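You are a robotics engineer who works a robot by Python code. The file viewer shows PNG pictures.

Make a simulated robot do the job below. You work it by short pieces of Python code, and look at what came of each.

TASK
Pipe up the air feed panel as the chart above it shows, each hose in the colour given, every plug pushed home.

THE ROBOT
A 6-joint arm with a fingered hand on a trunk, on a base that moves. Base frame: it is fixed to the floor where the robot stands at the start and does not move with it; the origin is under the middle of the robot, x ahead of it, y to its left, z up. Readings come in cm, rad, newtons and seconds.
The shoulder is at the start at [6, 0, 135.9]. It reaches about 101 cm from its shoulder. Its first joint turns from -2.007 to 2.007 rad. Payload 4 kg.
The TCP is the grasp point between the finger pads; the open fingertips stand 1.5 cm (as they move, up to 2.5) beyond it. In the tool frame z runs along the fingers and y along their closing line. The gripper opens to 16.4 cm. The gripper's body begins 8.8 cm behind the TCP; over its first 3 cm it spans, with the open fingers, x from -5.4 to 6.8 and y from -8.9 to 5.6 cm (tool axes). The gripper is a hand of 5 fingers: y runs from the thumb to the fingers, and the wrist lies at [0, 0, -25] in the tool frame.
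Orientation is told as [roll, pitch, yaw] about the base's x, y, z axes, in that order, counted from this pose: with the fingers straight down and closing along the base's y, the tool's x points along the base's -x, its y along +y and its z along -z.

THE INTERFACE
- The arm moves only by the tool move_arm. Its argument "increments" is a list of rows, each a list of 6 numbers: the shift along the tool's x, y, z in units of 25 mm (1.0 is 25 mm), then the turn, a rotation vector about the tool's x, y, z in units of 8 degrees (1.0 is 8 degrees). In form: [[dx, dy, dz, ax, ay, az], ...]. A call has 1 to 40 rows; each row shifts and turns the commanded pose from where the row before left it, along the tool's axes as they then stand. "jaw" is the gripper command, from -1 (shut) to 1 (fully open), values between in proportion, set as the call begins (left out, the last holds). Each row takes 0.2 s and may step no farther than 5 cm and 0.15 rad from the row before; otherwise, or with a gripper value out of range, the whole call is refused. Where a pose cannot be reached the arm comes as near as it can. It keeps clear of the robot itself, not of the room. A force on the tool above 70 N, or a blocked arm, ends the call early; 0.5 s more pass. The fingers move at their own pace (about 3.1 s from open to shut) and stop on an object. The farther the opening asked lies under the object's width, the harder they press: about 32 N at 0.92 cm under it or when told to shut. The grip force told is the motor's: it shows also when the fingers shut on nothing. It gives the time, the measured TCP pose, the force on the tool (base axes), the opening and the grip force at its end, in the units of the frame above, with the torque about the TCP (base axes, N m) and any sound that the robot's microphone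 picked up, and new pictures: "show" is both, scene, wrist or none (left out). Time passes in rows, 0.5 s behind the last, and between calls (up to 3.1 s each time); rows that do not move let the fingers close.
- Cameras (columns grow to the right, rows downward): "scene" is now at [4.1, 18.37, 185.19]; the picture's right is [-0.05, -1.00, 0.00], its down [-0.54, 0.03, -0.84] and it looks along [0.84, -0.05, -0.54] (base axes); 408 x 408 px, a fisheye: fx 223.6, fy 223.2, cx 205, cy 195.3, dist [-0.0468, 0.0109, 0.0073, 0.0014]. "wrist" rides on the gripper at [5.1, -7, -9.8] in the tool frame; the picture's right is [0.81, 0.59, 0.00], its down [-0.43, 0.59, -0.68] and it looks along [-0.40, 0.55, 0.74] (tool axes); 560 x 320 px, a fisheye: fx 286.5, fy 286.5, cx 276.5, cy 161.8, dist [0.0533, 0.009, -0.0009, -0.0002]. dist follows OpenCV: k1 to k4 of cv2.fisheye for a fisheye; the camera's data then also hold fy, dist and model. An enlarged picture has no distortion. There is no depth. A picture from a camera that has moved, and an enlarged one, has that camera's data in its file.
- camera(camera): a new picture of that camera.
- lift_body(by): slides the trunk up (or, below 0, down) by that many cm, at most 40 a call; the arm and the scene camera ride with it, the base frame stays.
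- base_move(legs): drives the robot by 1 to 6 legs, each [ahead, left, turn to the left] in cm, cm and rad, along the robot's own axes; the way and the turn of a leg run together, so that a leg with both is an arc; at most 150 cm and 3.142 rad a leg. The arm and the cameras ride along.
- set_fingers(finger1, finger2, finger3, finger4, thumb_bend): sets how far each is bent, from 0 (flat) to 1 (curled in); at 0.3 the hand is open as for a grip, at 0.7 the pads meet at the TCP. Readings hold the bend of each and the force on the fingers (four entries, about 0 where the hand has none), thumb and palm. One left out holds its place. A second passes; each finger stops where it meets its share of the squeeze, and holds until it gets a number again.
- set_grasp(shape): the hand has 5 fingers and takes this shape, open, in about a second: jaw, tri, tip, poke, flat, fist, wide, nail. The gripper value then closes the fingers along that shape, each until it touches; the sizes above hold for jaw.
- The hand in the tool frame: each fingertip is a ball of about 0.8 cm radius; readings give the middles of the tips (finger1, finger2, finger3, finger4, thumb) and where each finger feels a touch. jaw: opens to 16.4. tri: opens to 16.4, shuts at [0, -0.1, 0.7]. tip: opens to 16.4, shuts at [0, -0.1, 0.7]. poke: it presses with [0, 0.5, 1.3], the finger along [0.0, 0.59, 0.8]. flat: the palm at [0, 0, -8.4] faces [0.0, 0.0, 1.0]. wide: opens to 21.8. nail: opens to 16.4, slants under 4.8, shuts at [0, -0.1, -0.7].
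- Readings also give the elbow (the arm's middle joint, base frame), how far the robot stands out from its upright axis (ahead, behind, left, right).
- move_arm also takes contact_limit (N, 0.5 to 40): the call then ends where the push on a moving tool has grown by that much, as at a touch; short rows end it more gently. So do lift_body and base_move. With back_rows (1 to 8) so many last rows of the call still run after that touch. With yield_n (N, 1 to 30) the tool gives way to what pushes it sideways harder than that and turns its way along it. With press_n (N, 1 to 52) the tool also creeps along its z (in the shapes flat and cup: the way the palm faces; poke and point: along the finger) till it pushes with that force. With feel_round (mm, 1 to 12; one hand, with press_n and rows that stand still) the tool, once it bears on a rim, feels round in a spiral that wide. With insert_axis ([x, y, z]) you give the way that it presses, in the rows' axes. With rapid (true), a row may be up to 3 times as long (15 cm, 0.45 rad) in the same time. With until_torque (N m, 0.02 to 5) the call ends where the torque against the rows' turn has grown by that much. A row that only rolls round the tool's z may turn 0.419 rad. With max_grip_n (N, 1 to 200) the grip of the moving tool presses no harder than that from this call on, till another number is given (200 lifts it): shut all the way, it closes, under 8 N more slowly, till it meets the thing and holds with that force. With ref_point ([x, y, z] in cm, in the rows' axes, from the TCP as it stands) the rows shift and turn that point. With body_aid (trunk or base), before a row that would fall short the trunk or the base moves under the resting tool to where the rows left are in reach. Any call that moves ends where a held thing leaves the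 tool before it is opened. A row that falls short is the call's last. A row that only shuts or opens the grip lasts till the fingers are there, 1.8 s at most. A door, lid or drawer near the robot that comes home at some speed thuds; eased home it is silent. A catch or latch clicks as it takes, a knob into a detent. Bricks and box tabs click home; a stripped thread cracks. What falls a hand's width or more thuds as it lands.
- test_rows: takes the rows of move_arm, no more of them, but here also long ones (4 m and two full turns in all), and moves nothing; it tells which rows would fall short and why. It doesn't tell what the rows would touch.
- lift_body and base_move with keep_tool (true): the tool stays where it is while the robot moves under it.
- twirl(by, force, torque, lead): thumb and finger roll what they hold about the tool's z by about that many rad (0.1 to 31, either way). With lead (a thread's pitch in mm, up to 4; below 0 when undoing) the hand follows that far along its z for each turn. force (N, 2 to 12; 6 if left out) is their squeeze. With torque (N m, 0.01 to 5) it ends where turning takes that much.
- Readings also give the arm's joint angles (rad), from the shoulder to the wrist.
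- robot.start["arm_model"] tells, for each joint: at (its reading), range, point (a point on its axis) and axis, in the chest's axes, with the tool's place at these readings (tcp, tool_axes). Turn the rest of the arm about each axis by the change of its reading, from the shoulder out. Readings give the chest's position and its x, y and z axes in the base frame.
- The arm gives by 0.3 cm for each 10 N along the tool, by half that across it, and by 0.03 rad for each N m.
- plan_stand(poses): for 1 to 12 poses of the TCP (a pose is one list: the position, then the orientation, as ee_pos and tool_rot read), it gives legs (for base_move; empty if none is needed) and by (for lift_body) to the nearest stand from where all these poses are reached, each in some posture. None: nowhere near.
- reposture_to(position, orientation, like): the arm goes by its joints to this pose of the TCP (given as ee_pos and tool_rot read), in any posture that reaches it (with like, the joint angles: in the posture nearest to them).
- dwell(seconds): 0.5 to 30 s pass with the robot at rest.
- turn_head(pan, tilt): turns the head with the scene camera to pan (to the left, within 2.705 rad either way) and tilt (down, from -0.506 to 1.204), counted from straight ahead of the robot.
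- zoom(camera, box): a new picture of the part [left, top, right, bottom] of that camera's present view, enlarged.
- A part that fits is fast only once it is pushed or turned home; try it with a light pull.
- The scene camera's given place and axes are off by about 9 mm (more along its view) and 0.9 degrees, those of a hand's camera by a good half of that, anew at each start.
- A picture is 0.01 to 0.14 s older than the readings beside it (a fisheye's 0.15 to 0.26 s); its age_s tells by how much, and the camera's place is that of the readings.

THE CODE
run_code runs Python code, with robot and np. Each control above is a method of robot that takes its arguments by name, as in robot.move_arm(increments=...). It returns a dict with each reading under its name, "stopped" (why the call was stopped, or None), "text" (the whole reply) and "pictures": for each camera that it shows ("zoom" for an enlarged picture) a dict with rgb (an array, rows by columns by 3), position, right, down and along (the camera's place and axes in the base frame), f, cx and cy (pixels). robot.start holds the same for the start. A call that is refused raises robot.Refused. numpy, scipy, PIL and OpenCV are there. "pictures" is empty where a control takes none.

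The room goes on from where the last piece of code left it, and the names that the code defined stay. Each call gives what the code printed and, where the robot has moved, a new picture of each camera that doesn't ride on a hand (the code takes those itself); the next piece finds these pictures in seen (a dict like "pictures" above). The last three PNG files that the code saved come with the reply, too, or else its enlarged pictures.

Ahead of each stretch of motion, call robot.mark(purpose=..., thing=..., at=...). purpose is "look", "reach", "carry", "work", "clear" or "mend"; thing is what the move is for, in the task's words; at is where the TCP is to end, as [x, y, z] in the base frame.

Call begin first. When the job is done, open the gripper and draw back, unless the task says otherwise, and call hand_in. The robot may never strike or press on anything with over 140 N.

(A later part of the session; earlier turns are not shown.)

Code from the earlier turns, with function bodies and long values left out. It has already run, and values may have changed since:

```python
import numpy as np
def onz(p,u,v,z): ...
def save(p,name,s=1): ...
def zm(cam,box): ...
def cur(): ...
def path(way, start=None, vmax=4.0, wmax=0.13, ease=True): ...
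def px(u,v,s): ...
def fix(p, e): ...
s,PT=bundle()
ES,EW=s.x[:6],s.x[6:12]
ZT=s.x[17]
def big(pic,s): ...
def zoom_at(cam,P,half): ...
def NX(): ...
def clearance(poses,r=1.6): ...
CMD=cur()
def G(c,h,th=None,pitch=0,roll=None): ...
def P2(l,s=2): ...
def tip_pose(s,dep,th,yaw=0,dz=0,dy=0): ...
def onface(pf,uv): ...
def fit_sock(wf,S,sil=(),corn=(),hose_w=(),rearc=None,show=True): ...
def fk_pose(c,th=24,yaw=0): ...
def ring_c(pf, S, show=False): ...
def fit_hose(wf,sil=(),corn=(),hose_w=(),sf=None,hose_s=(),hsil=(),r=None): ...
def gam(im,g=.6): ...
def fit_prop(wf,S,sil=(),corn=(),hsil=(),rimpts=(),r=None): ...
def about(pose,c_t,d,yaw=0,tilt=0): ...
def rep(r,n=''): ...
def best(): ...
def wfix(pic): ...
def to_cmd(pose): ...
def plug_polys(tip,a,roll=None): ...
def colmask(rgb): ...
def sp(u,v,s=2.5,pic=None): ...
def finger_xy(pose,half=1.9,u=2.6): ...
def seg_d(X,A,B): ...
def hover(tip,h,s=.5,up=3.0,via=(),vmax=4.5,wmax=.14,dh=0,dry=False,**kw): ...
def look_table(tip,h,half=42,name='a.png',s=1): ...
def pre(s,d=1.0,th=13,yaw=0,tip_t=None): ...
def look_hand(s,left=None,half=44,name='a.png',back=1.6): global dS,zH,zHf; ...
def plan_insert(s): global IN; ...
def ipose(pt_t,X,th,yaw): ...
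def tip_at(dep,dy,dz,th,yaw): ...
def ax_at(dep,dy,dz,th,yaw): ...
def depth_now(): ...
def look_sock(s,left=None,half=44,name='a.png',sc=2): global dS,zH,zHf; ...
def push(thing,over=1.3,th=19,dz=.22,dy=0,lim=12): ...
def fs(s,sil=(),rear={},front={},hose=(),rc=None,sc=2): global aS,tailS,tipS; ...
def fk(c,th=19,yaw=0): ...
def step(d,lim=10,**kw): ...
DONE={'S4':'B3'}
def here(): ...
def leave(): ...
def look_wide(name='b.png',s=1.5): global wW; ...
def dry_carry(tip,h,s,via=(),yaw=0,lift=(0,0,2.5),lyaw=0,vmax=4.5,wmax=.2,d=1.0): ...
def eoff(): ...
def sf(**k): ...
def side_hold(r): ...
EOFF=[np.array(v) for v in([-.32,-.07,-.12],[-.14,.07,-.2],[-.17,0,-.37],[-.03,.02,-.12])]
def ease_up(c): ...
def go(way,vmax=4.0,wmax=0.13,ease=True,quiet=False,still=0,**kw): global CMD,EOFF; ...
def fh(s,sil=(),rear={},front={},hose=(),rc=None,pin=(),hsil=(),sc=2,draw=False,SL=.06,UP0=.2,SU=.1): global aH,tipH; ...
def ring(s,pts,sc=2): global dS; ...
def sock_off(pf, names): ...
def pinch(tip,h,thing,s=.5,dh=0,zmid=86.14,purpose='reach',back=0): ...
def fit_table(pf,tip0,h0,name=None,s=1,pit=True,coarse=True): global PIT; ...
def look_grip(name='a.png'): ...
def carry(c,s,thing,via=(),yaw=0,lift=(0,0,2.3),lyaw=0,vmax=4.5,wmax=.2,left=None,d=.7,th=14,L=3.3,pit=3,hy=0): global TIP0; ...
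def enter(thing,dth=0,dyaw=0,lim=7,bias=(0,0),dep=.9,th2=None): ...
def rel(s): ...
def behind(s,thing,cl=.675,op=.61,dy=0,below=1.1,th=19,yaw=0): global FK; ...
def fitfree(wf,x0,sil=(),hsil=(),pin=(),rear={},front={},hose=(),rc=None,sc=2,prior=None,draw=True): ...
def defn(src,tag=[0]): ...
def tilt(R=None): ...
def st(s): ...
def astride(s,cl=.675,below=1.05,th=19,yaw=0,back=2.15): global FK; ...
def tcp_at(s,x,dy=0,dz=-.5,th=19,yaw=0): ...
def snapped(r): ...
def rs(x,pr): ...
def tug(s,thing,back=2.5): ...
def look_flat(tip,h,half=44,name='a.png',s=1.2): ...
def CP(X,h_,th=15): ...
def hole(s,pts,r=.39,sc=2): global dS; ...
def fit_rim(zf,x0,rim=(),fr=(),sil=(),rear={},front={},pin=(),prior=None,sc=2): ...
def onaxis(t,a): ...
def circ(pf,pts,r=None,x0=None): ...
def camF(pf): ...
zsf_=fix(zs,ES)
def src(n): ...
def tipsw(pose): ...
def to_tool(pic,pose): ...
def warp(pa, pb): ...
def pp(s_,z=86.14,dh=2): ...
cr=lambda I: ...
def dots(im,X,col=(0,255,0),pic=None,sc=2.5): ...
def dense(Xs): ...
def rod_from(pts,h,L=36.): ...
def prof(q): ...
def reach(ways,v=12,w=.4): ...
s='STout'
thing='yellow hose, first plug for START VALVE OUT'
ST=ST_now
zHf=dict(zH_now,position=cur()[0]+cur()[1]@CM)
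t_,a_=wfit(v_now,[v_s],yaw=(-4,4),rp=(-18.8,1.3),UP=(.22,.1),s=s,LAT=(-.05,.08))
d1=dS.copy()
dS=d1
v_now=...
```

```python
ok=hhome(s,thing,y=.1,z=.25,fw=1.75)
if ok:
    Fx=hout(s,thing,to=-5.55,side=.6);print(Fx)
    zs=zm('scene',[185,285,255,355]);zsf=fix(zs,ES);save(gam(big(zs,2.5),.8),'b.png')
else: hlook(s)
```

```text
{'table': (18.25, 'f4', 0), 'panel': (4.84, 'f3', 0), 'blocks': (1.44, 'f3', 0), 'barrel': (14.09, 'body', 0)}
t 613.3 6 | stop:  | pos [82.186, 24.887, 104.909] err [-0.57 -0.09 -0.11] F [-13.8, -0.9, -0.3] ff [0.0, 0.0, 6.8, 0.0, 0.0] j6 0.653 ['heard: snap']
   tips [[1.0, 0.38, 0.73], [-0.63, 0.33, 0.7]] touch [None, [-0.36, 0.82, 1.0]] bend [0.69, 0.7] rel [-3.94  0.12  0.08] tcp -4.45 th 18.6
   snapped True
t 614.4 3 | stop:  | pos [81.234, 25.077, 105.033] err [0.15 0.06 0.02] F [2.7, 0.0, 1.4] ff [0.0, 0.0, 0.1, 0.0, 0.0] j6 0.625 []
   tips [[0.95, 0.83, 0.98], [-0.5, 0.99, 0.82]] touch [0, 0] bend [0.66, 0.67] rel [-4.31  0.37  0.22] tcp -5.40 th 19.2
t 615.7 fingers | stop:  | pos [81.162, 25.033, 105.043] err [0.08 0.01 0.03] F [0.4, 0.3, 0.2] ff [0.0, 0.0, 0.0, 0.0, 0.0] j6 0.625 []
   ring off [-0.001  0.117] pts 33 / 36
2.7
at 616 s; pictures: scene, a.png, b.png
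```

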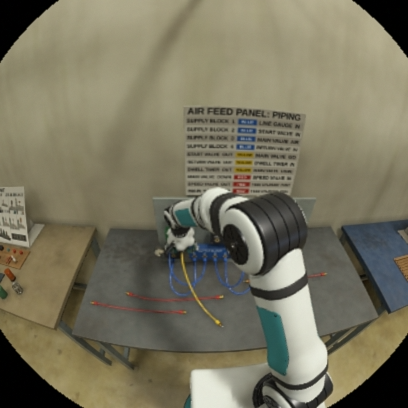

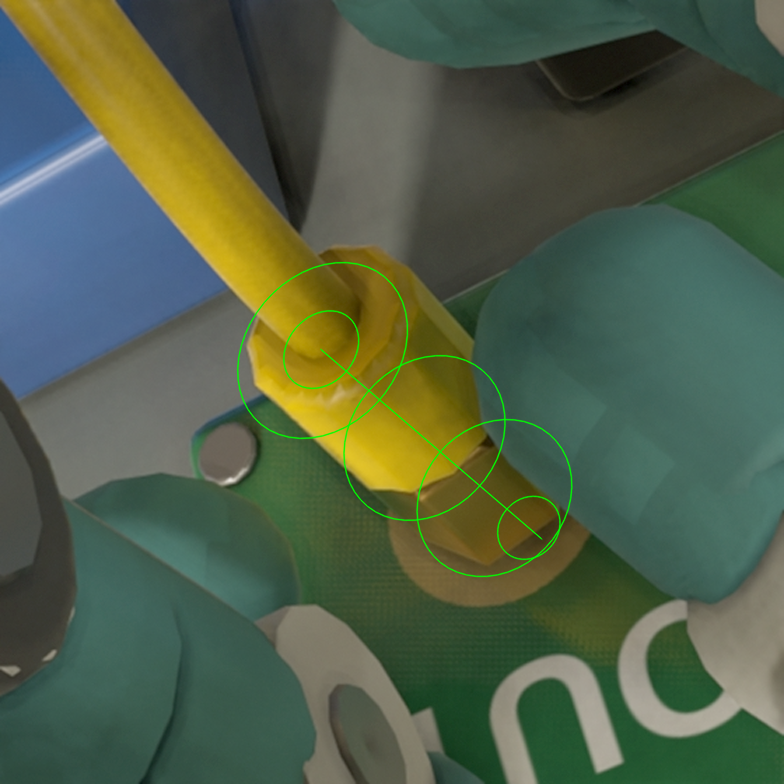

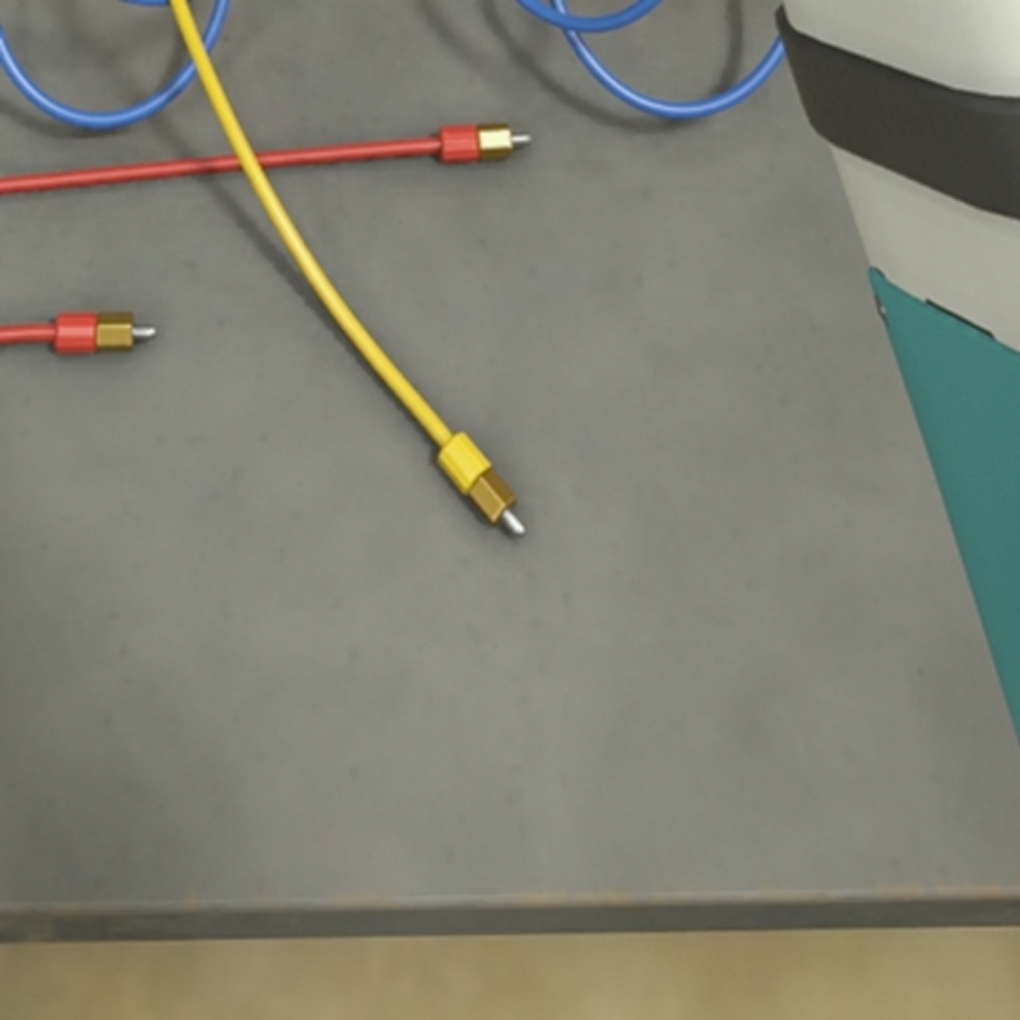

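```python
DONE['STout']='Y1'
s='GO';thing='yellow hose, second plug for MAIN VALVE GO'
t0=onz(zsf,*px(522,533,2.5),85.35);r0=onz(zsf,*px(449,441,2.5),86.1);a0=(t0-r0)/np.linalg.norm(t0-r0);h=float(np.degrees(np.arctan2(a0[1],a0[0])));print(t0,r0,np.linalg.norm(t0-r0),h)
defn('''
def grab(t,a,th,up=0,dh=2,back=.7,zt=1.15):
    h=float(np.degrees(np.arctan2(a[1],a[0])));R=G([0,0,0],h+dh,th)[1];return t-(LT+back)*a-R@np.array([0,1.85,zt])-up*R[:,2],R
''')
YX=np.array([PT['STout']-2.9*NX(),[78,24.5,103.2],[73.5,23.4,100],[69,21.3,95],[64.5,18.5,90.3],[60.5,15.2,87.3],r0])
p,R=here();via=[(p+[-1.5,0,3.6],R),G([68,20,108],-50,12),G([59,14,95],-128,6)]
ps=path([to_cmd(w) for w in via+[grab(t0,a0,5,2.4)]],CMD,4.5,.148);print(len(ps),hclear(ps[1:],(3.1,2.9),{'Y':YX}),clearance(ps,(3.1,2.9)))
reach([to_cmd(w) for w in via+[grab(t0,a0,3)]])
```

```text
[54.321  9.692 85.35 ] [57.182 12.148 86.1  ] 3.8448165818850004 -139.35297878903378
19 {('S2', 'STin'): (3.6, 'f1', 0), 'Y': (2.1, 'f1', 17)} {'table': (2.83, 'f1', 18), 'panel': (5.22, 'f3', 0), 'blocks': (1.82, 'f3', 0), 'barrel': (14.55, 'f3', 0)}
8 every row is in reach
at 616 s; pictures: scene
```

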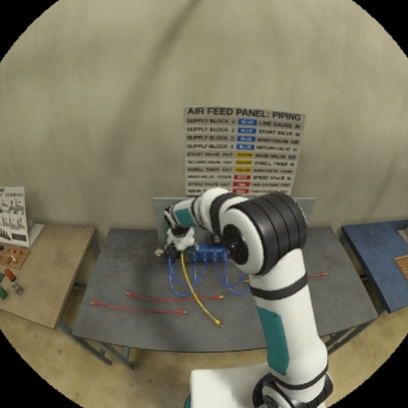

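```python
robot.mark(purpose='reach',thing=thing,at=[float(x) for x in grab(t0,a0,5)[0]])
r=go([to_cmd(w) for w in via+[grab(t0,a0,5,2.4)]],4.5,.148,still=2)
zs_before=zsf
zH=zoom_at('wrist',t0-2.8*a0,46);zHf=fix(zH,EW);save(gam(big(zH,2),.7),'a.png')
t1,h1=fit_table(zHf,np.r_[t0[:2],ZT],h,'b.png',1.2)
```

```text
t 620.0 21 | stop:  | pos [59.532, 14.034, 89.245] err [ 0.22 -0.1  -0.37] F [0.4, -0.1, 0.0] ff [0.0, 0.1, 0.0, 0.0, 0.1] j6 0.49 []
   table plug [54.02  9.6  85.71] h -142.1 pitch -2.3 fill 0.99
at 620 s; pictures: scene, a.png, b.png
```

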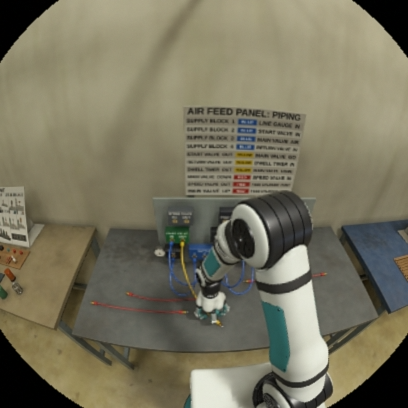

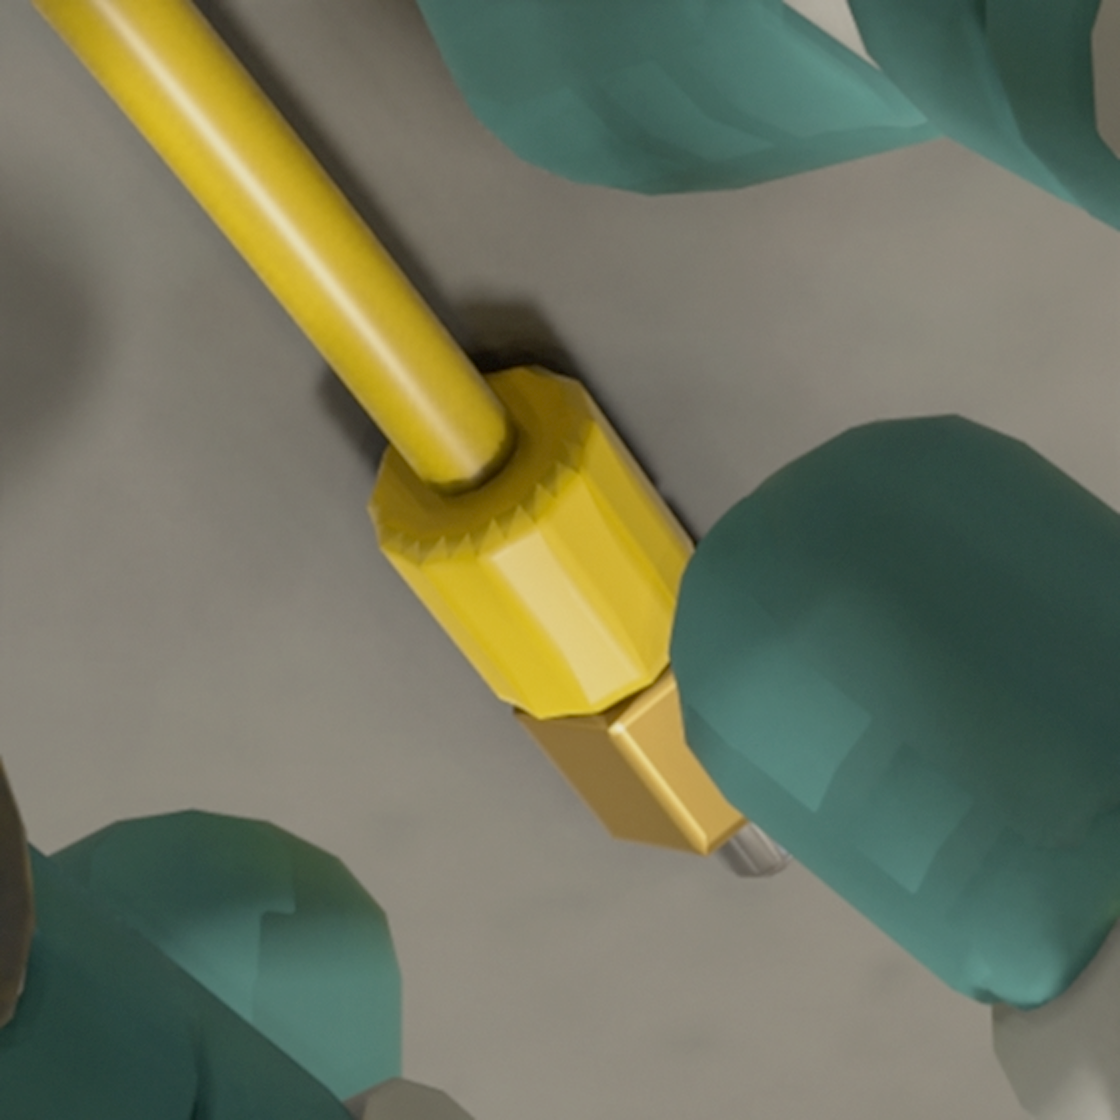

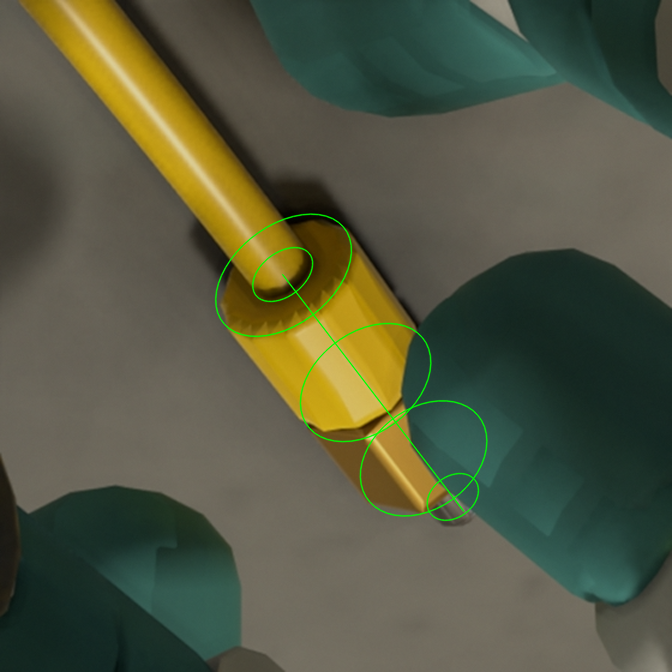

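```python
TH=1.5;SIDE=2.9
tip=np.r_[.5*(t1[:2]+t0[:2]),ZT];h=-141.3
EOFF.append(cur()[0]-CMD[0]);print(eoff())
ok,t1,h1=down2(tip,h,thing,s=-.7,dh=2,zmid=86.1)
```

```text
[ 0.172 -0.061 -0.236]
t 621.2 5 | stop:  | pos [59.283, 13.706, 86.693] err [ 0.21 -0.15 -0.34] F [0.0, -0.5, 0.9] ff [0.2, 0.1, 0.1, 0.0, 0.1] j6 0.356 []
   table plug [54.05  9.61 85.75] h -141.3 pitch 0.0 fill 0.98
   along/lat [ 0.09 -0.16] centre [57.87 12.48 85.99]
   dz 0.08
t 622.5 fingers | stop:  | pos [59.215, 13.696, 86.814] err [ 0.14 -0.16 -0.22] F [-0.8, 0.9, 2.5] ff [0.0, 0.1, 3.0, 0.0, 0.1] j6 0.361 []
   tips [[0.91, 0.86, 0.91], [-0.62, 0.77, 0.9]] pinch z 85.93
at 623 s; pictures: scene, c.png
```

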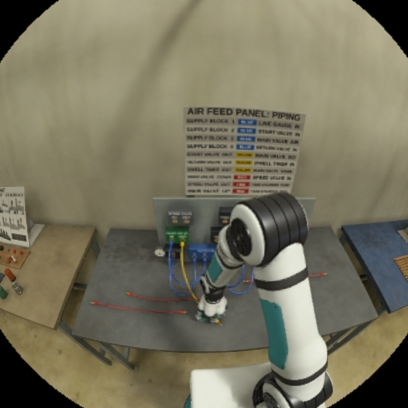

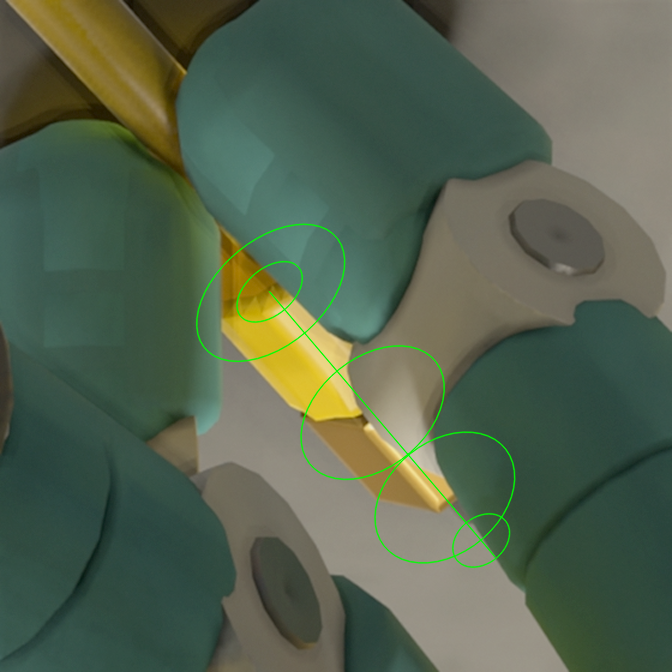

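```python
ok=lift1(s,thing,(0,0,1.45),0,fs=((.3,0),(.65,.5),(1,1)));glook()
```

```text
t 623.6 4 | stop:  | pos [59.107, 13.873, 88.291] err [ 0.04  0.02 -0.2 ] F [0.0, -0.1, -0.3] ff [0.0, 0.1, 0.0, 0.0, 0.0] j6 0.384 []
   tips [[2.66, -0.89, 0.69], [1.11, 0.71, 0.75], [-0.62, 0.6, 1.0], [-2.7, -0.89, 0.65]]
at 624 s; pictures: scene, a.png, b.png
```

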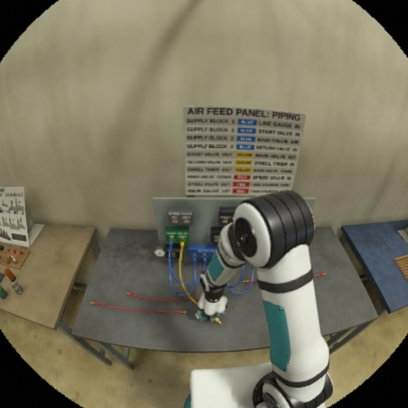

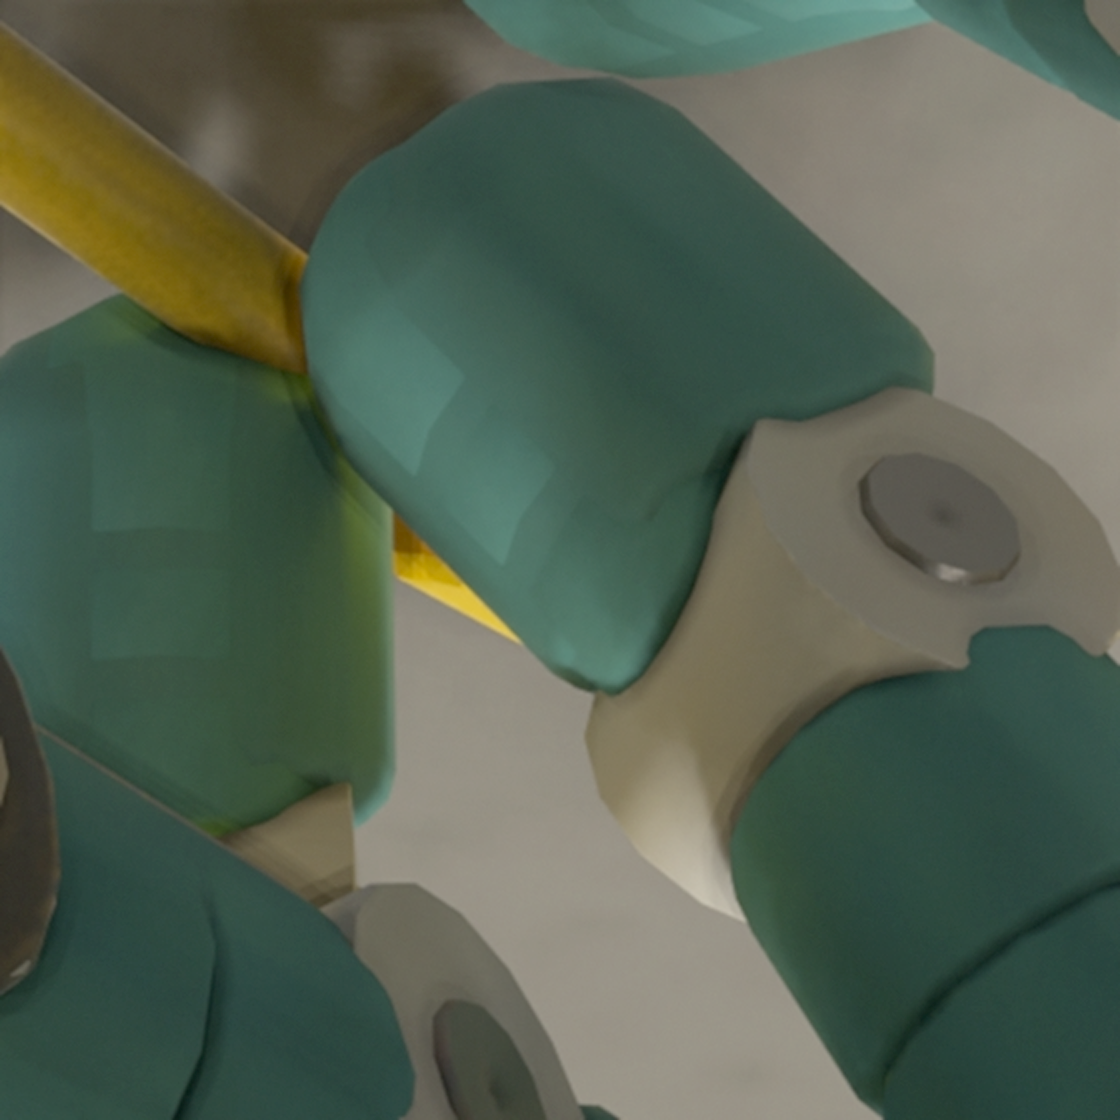

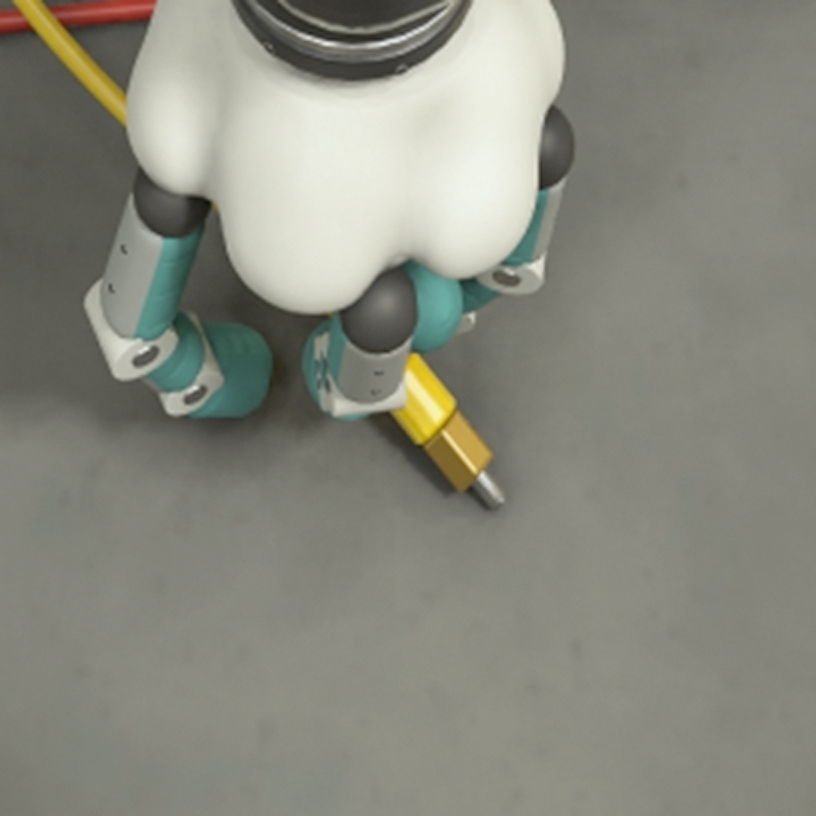

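```python
defn('''
def sides2(a=.709,b=.734):
    r=sf(finger1=a,finger4=b);r=upd(robot.dwell(seconds=.5),True);print('   ',r['bend'],r['fingertips'][:4]);glook()
''')
sides2()
```

```text
t 624.6 fingers | stop:  | pos [59.102, 13.873, 88.311] err [ 0.03  0.02 -0.18] F [-0.4, -1.3, -0.9] ff [0.0, 0.1, 0.1, 0.1, 0.0] j6 0.384 []
    [0.67, 0.66, 0.67, 0.7, 1.0] [[1.14, -0.53, 0.94], [1.08, 0.84, 0.95], [-0.35, 0.77, 0.97], [-0.79, -0.47, 0.56]]
at 625 s; pictures: scene, a.png, b.png
```

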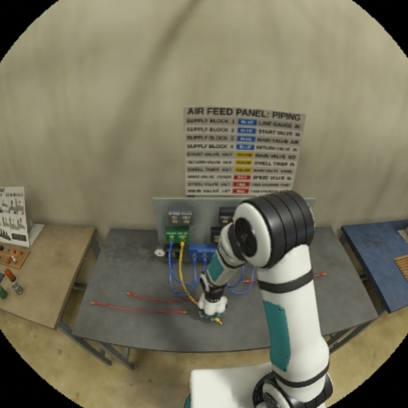

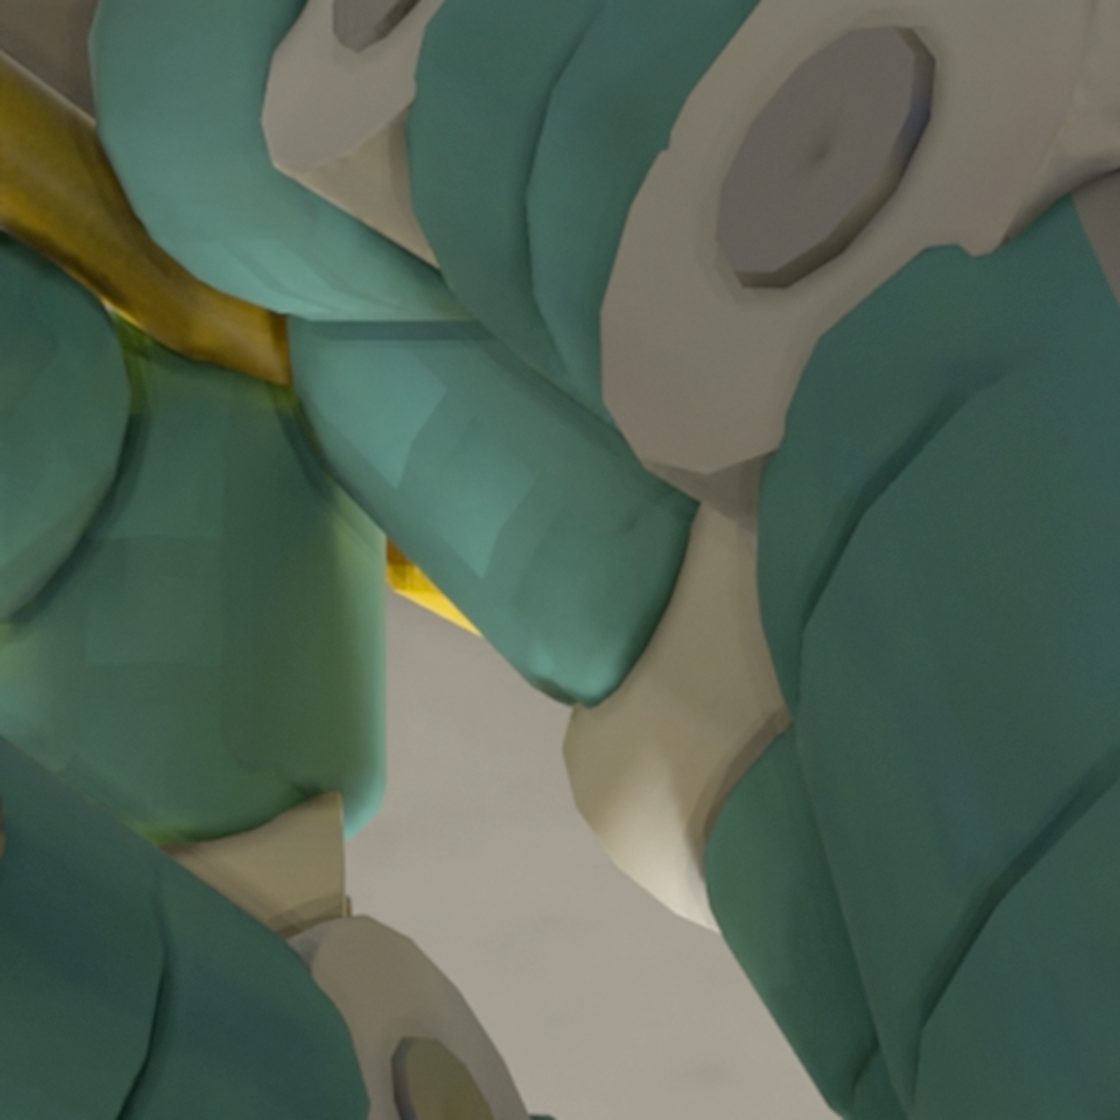

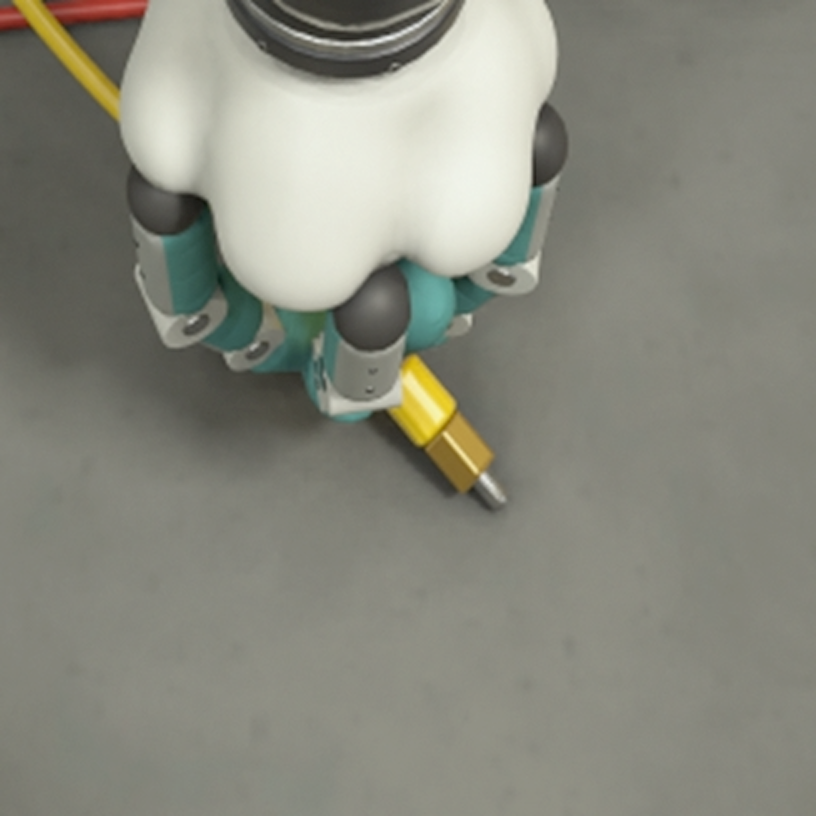

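```python
TH=12
robot.mark(purpose='carry',thing=thing,at=[float(x) for x in PT[s]-6*NX()])
ps=path2([to_cmd(G([58.5,11,92],-130,6)),to_cmd(G([60.5,7.5,97.5],-105,12))],CMD,3,.12,vz=1.6);r=run(ps,2);print(ST['fingertips'][:4]);glook()
```

```text
t 627.2 10 | stop:  | pos [60.896, 9.329, 98.05] err [ 0.01 -0.12 -0.07] F [0.3, -0.1, -0.1] ff [0.0, 0.1, 0.1, 0.0, 0.1] j6 0.735 []
[[1.14, -0.53, 0.94], [1.08, 0.84, 0.95], [-0.35, 0.77, 0.97], [-0.79, -0.47, 0.56]]
at 627 s; pictures: scene, a.png, b.png
```

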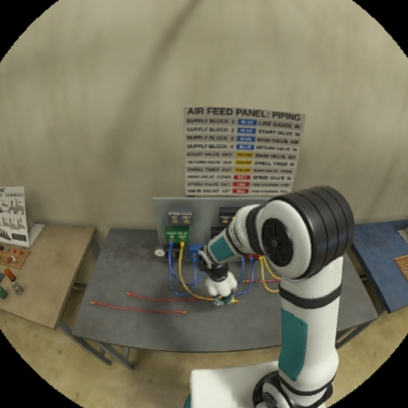

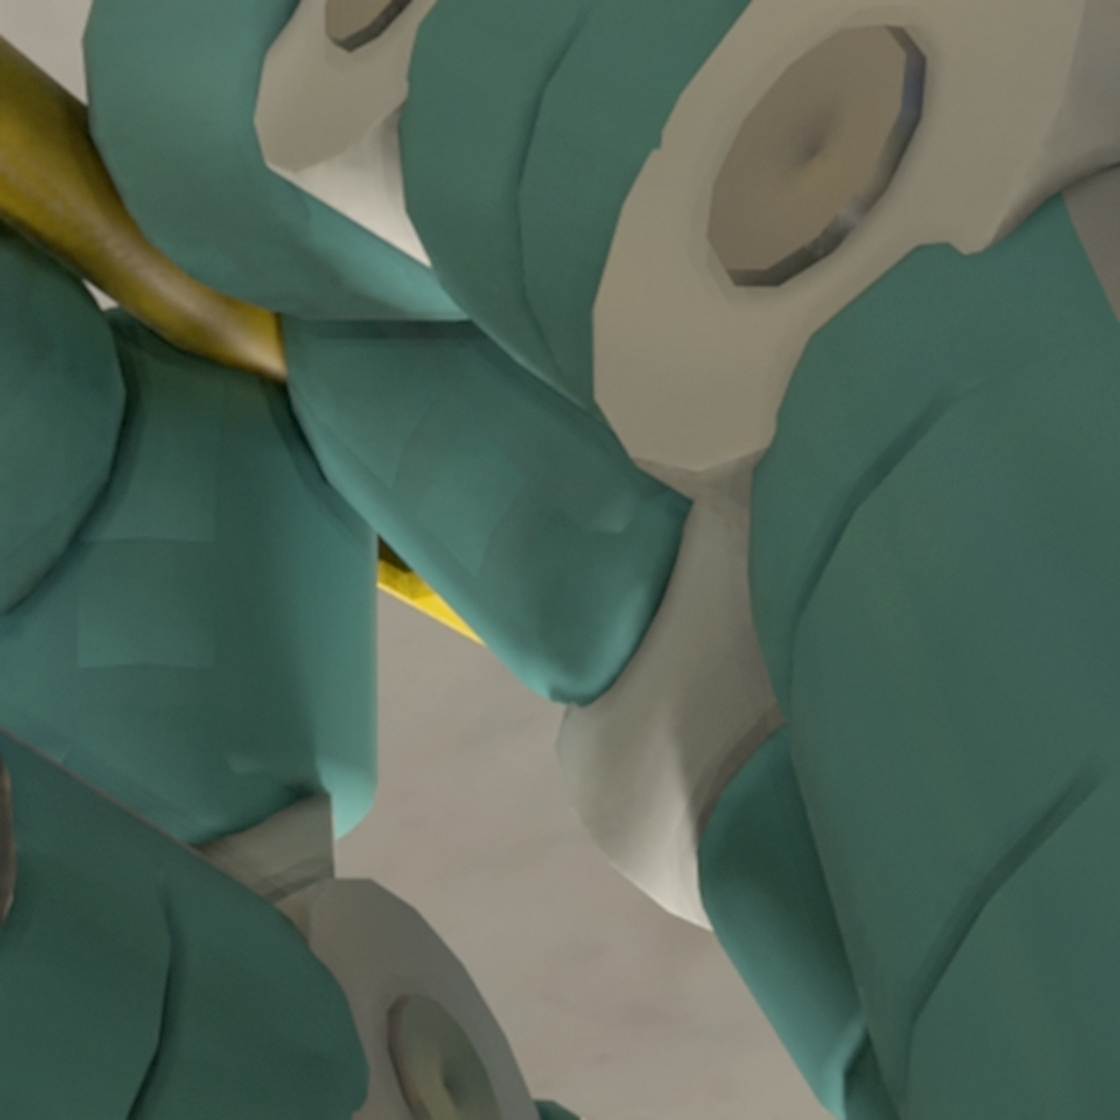

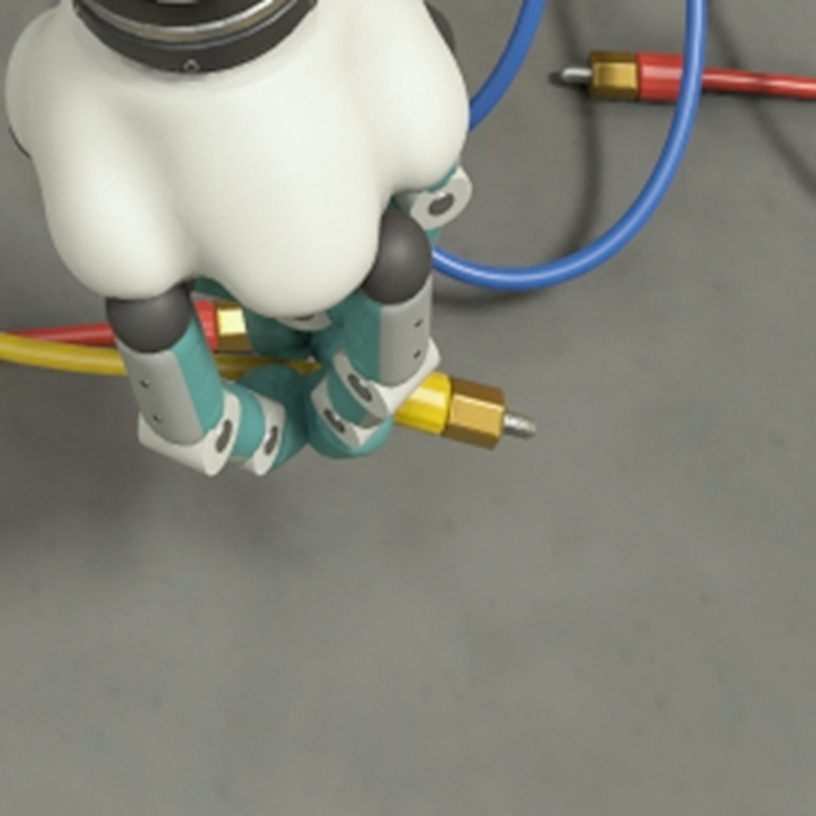

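```python
v_sc=dict(pic=zsf_,sg=.04,shift=1,pin=[(536,430),(510,413),(525,417),(507,436),(522,439)],hsil=[(458,378),(480,383),(500,389),(448,437),(470,442),(492,448)],sil=[(438,373),(400,425),(420,430),(438,434)],hose=[(5,347),(55,355),(105,361),(240,368)])
v_now=dict(sil=[(380,586),(415,606),(450,626),(482,644)],rim=[(382,580),(400,592),(432,594)][1:],hose=[(20,135),(90,205),(160,275),(225,330)])
t_,a_=wfit(v_now,[v_sc],yaw=(3,5),rp=(-22,6),UP=(.35,.15),draw=True);OLD=(zHf,zsf_,cur());setgrip(t_,a_)
via=[to_cmd(w) for w in [G([66,4.5,103.5],-55,17),G([74,8.5,106],-13,21)]]
hcarry(s,thing,via,th=22,yaw=0,d=1,dry=True,vmax=3,wmax=.12)
pe=pre(s,.9,22,0);print(hclear(path2(via+[pe],CMD),(1.1,1.1)))
```

```text
tip [59.92  3.32 96.29] head -100.2 (in hand 3.4) pitch -10.8 L 5.17 lat 0.05 up 0.07 rms 0.78 sd [0.06 0.07 0.09 0.66 0.97] k [ 0.053  0.016 -0.015 -0.     0.148 -0.014 -0.001] shift [ 0.04 -0.05  0.    0.  ]
   tip in tool [0.61 5.55 2.99] rel pitch -22.8 
17 rows th 22.0 yaw 0.0 {'table': (12.04, 'f4', 0), 'panel': (8.01, 'f2', 16), 'blocks': (4.61, 'f2', 16), 'barrel': (5.44, 'f3', 16)}
every row is in reach
{}
at 627 s; pictures: scene, b.png, c.png
```

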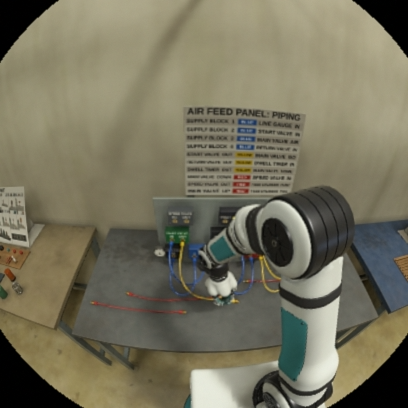

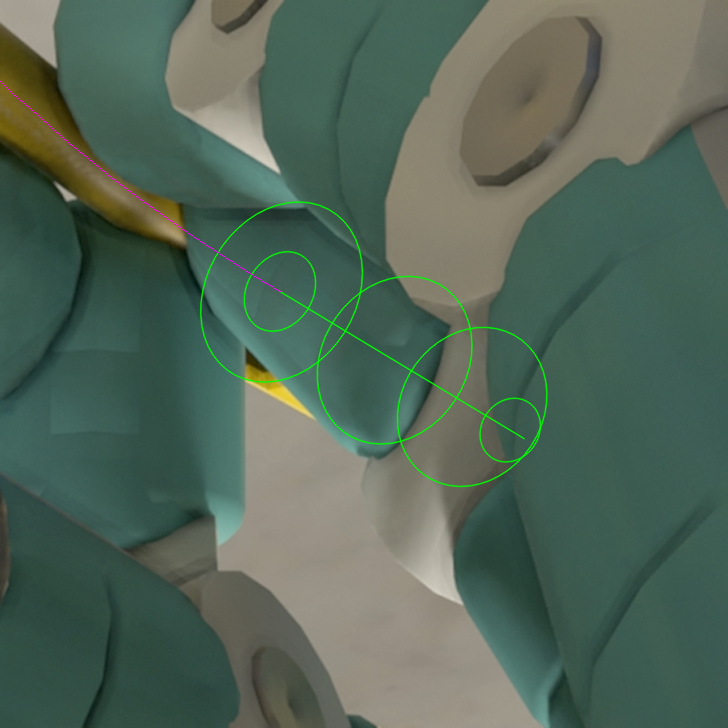

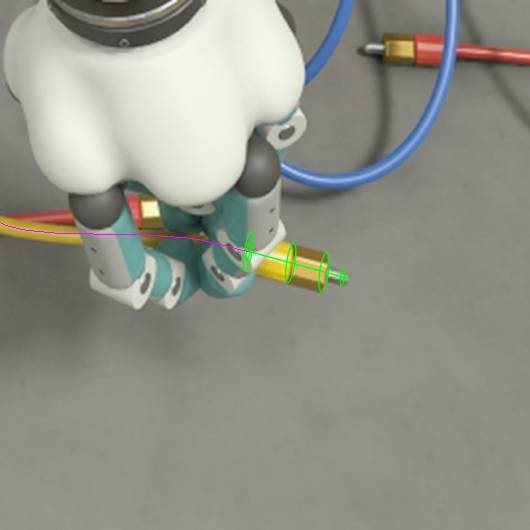

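```python
r=hcarry(s,thing,via,th=22.5,yaw=1,d=1.,vmax=3,wmax=.12);sview(s);socks(s,['GO','DOWN','AIR','S2','S3'])
crop(zHf,(340,480,780,1000),k=4,g=.55,name='c.png')
```

```text
17 rows th 22.5 yaw 1.0 {'table': (12.04, 'f4', 0), 'panel': (8.0, 'f3', 16), 'blocks': (4.6, 'f3', 16), 'barrel': (5.44, 'f3', 16)}
t 631.2 19 | stop:  | pos [78.758, 9.966, 104.789] err [-0.13  0.05 -0.  ] F [-0.6, -0.2, 0.5] ff [0.0, 0.0, 0.0, 0.0, 0.1] j6 0.414 []
   tips [[1.16, 0.9, 0.89], [-0.52, 0.82, 0.94]] touch [0, 0] bend [0.66, 0.68] rel [-6.37 -0.17 -0.05] tcp -7.50 th 22.5
   no ring
socket at [[402. 357.]]
   no ring
   no ring
   ring off [0.072 0.151] pts 8 / 15
   ring off [-0.017  0.175] pts 68 / 88
   ring off [0.018 0.193] pts 63 / 86
   dS [ 0.1  -0.01  0.08]
at 631 s; pictures: scene, a.png, b.png, c.png
```

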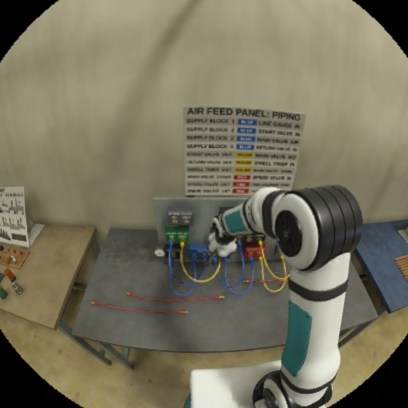

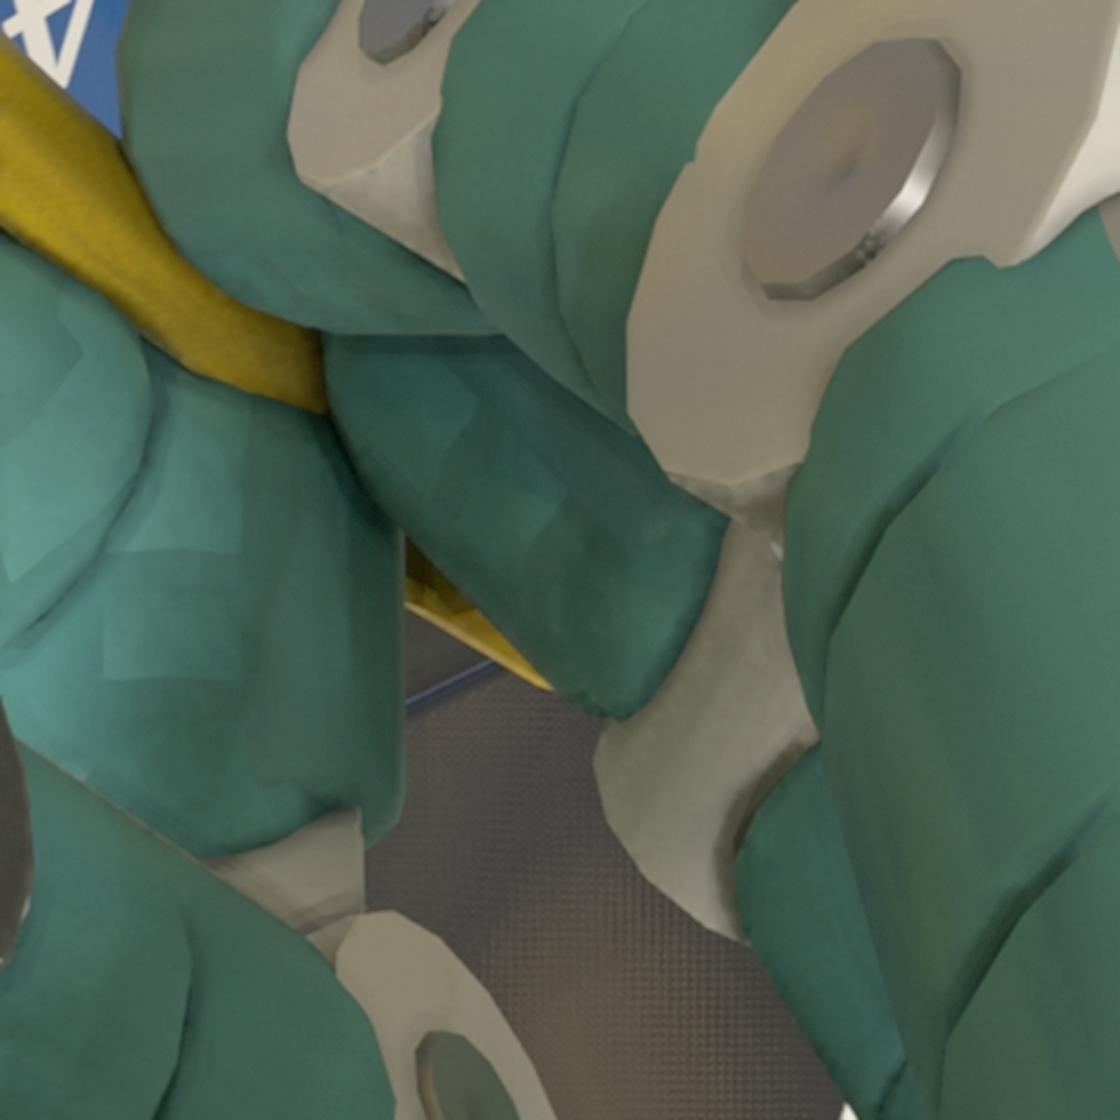

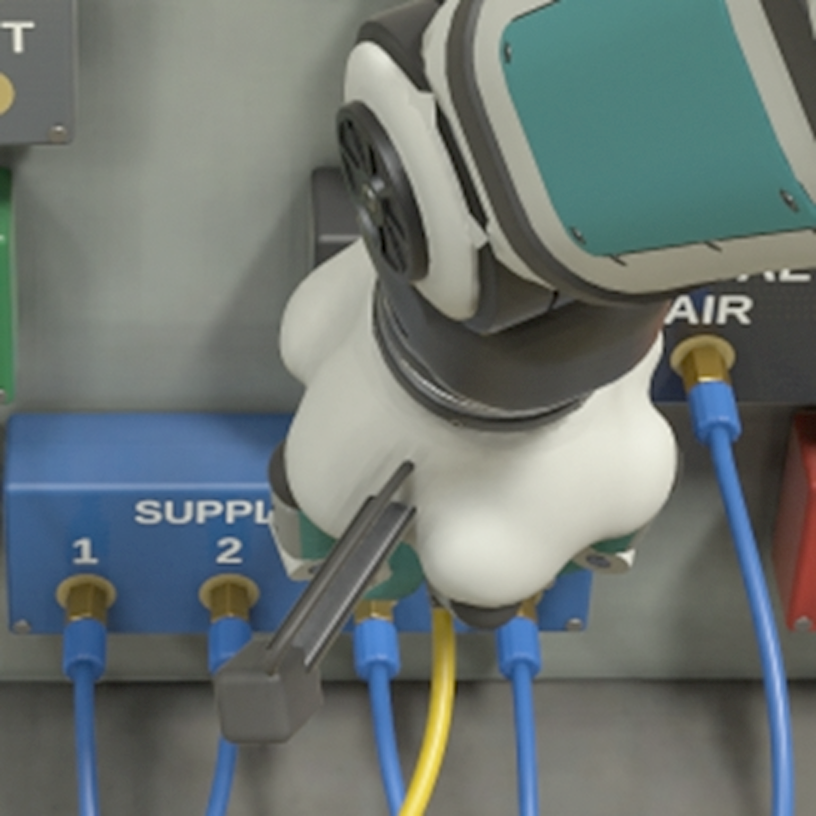

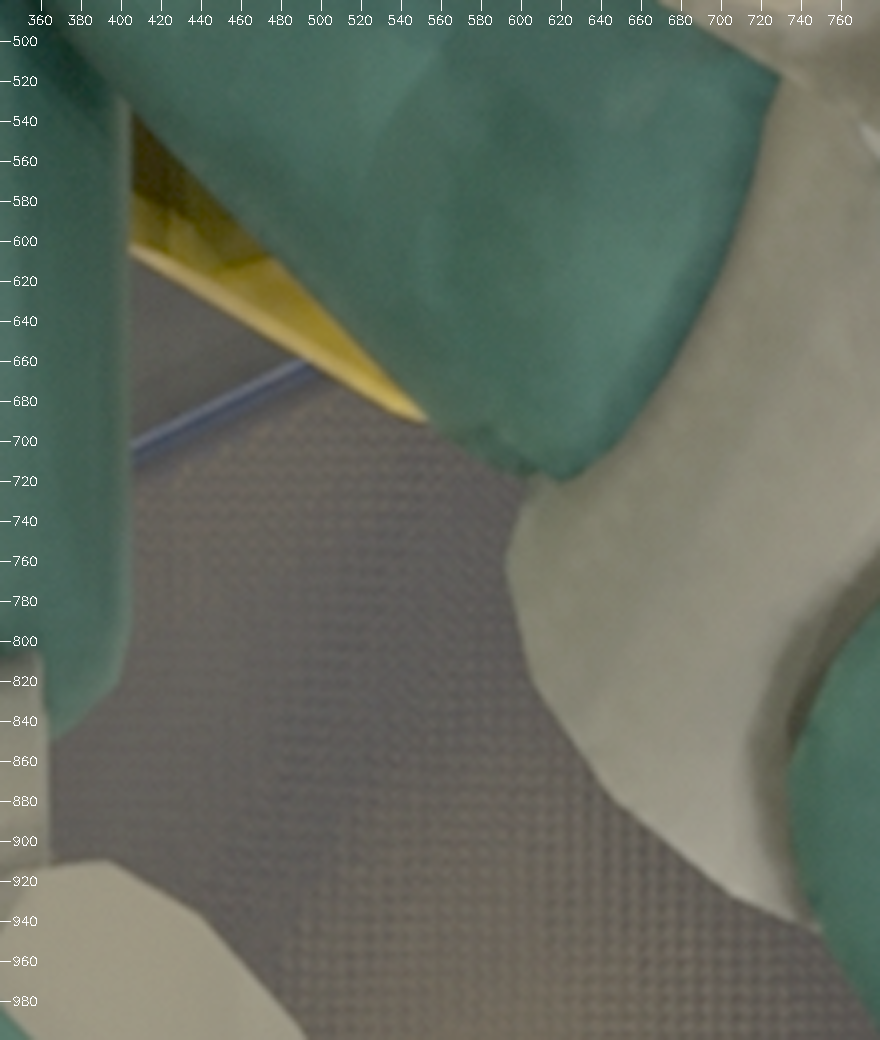

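```python
print([np.round(onface(zHf,P2([q],2)[0])-PT[s],2) for q in [(408,701),(450,680),(492,659)]])
v_now=dict(sil=[(407,605),(450,632),(495,660),(535,686)],rim=[(446,616),(472,609)],fr=[(550,690)],hose=[(25,135),(105,220),(180,300),(260,362)])
v_s=dict(pic=zsf_,sg=.06,shift=1,hose=[(444,620),(442,690),(430,760),(412,810)])
for rp in((-22.5,1.2),(-22.5,4)):
    t2,a2=wfit(v_now,[v_s],yaw=(2,4),rp=rp,UP=(.12,.08),s=s,LAT=(.03,.06))
wide(s,120,sc=1.6);cmp2()
```

```text
[array([-0.07, -2.86, -1.82]), array([-0.06, -2.54, -1.82]), array([-0.06, -2.23, -1.82])]
tip [ 85.15  10.44 104.18] head 3.6 (in hand 2.3) pitch 0.2 L 5.25 lat 0.04 up 0.14 rms 0.65 sd [0.13 0.12 0.12 1.33 1.19] k [ 0.034 -0.005 -0.011 -0.001  0.065 -0.004 -0.   ] shift [-0.05  0.    0.    0.  ]
   tip in tool [0.5  5.68 3.  ] rel pitch -22.3 [-1.21 -0.   -0.1 ]
tip [ 85.11  10.54 104.32] head 4.7 (in hand 3.4) pitch 1.8 L 5.21 lat 0.03 up 0.14 rms 0.64 sd [0.16 0.22 0.31 2.47 3.48] k [ 0.034 -0.013 -0.01  -0.001  0.06  -0.003 -0.   ] shift [-0.05  0.    0.    0.  ]
   tip in tool [0.6  5.69 2.85] rel pitch -20.7 [-1.26  0.1   0.04]
at 631 s; pictures: b.png, a.png
```

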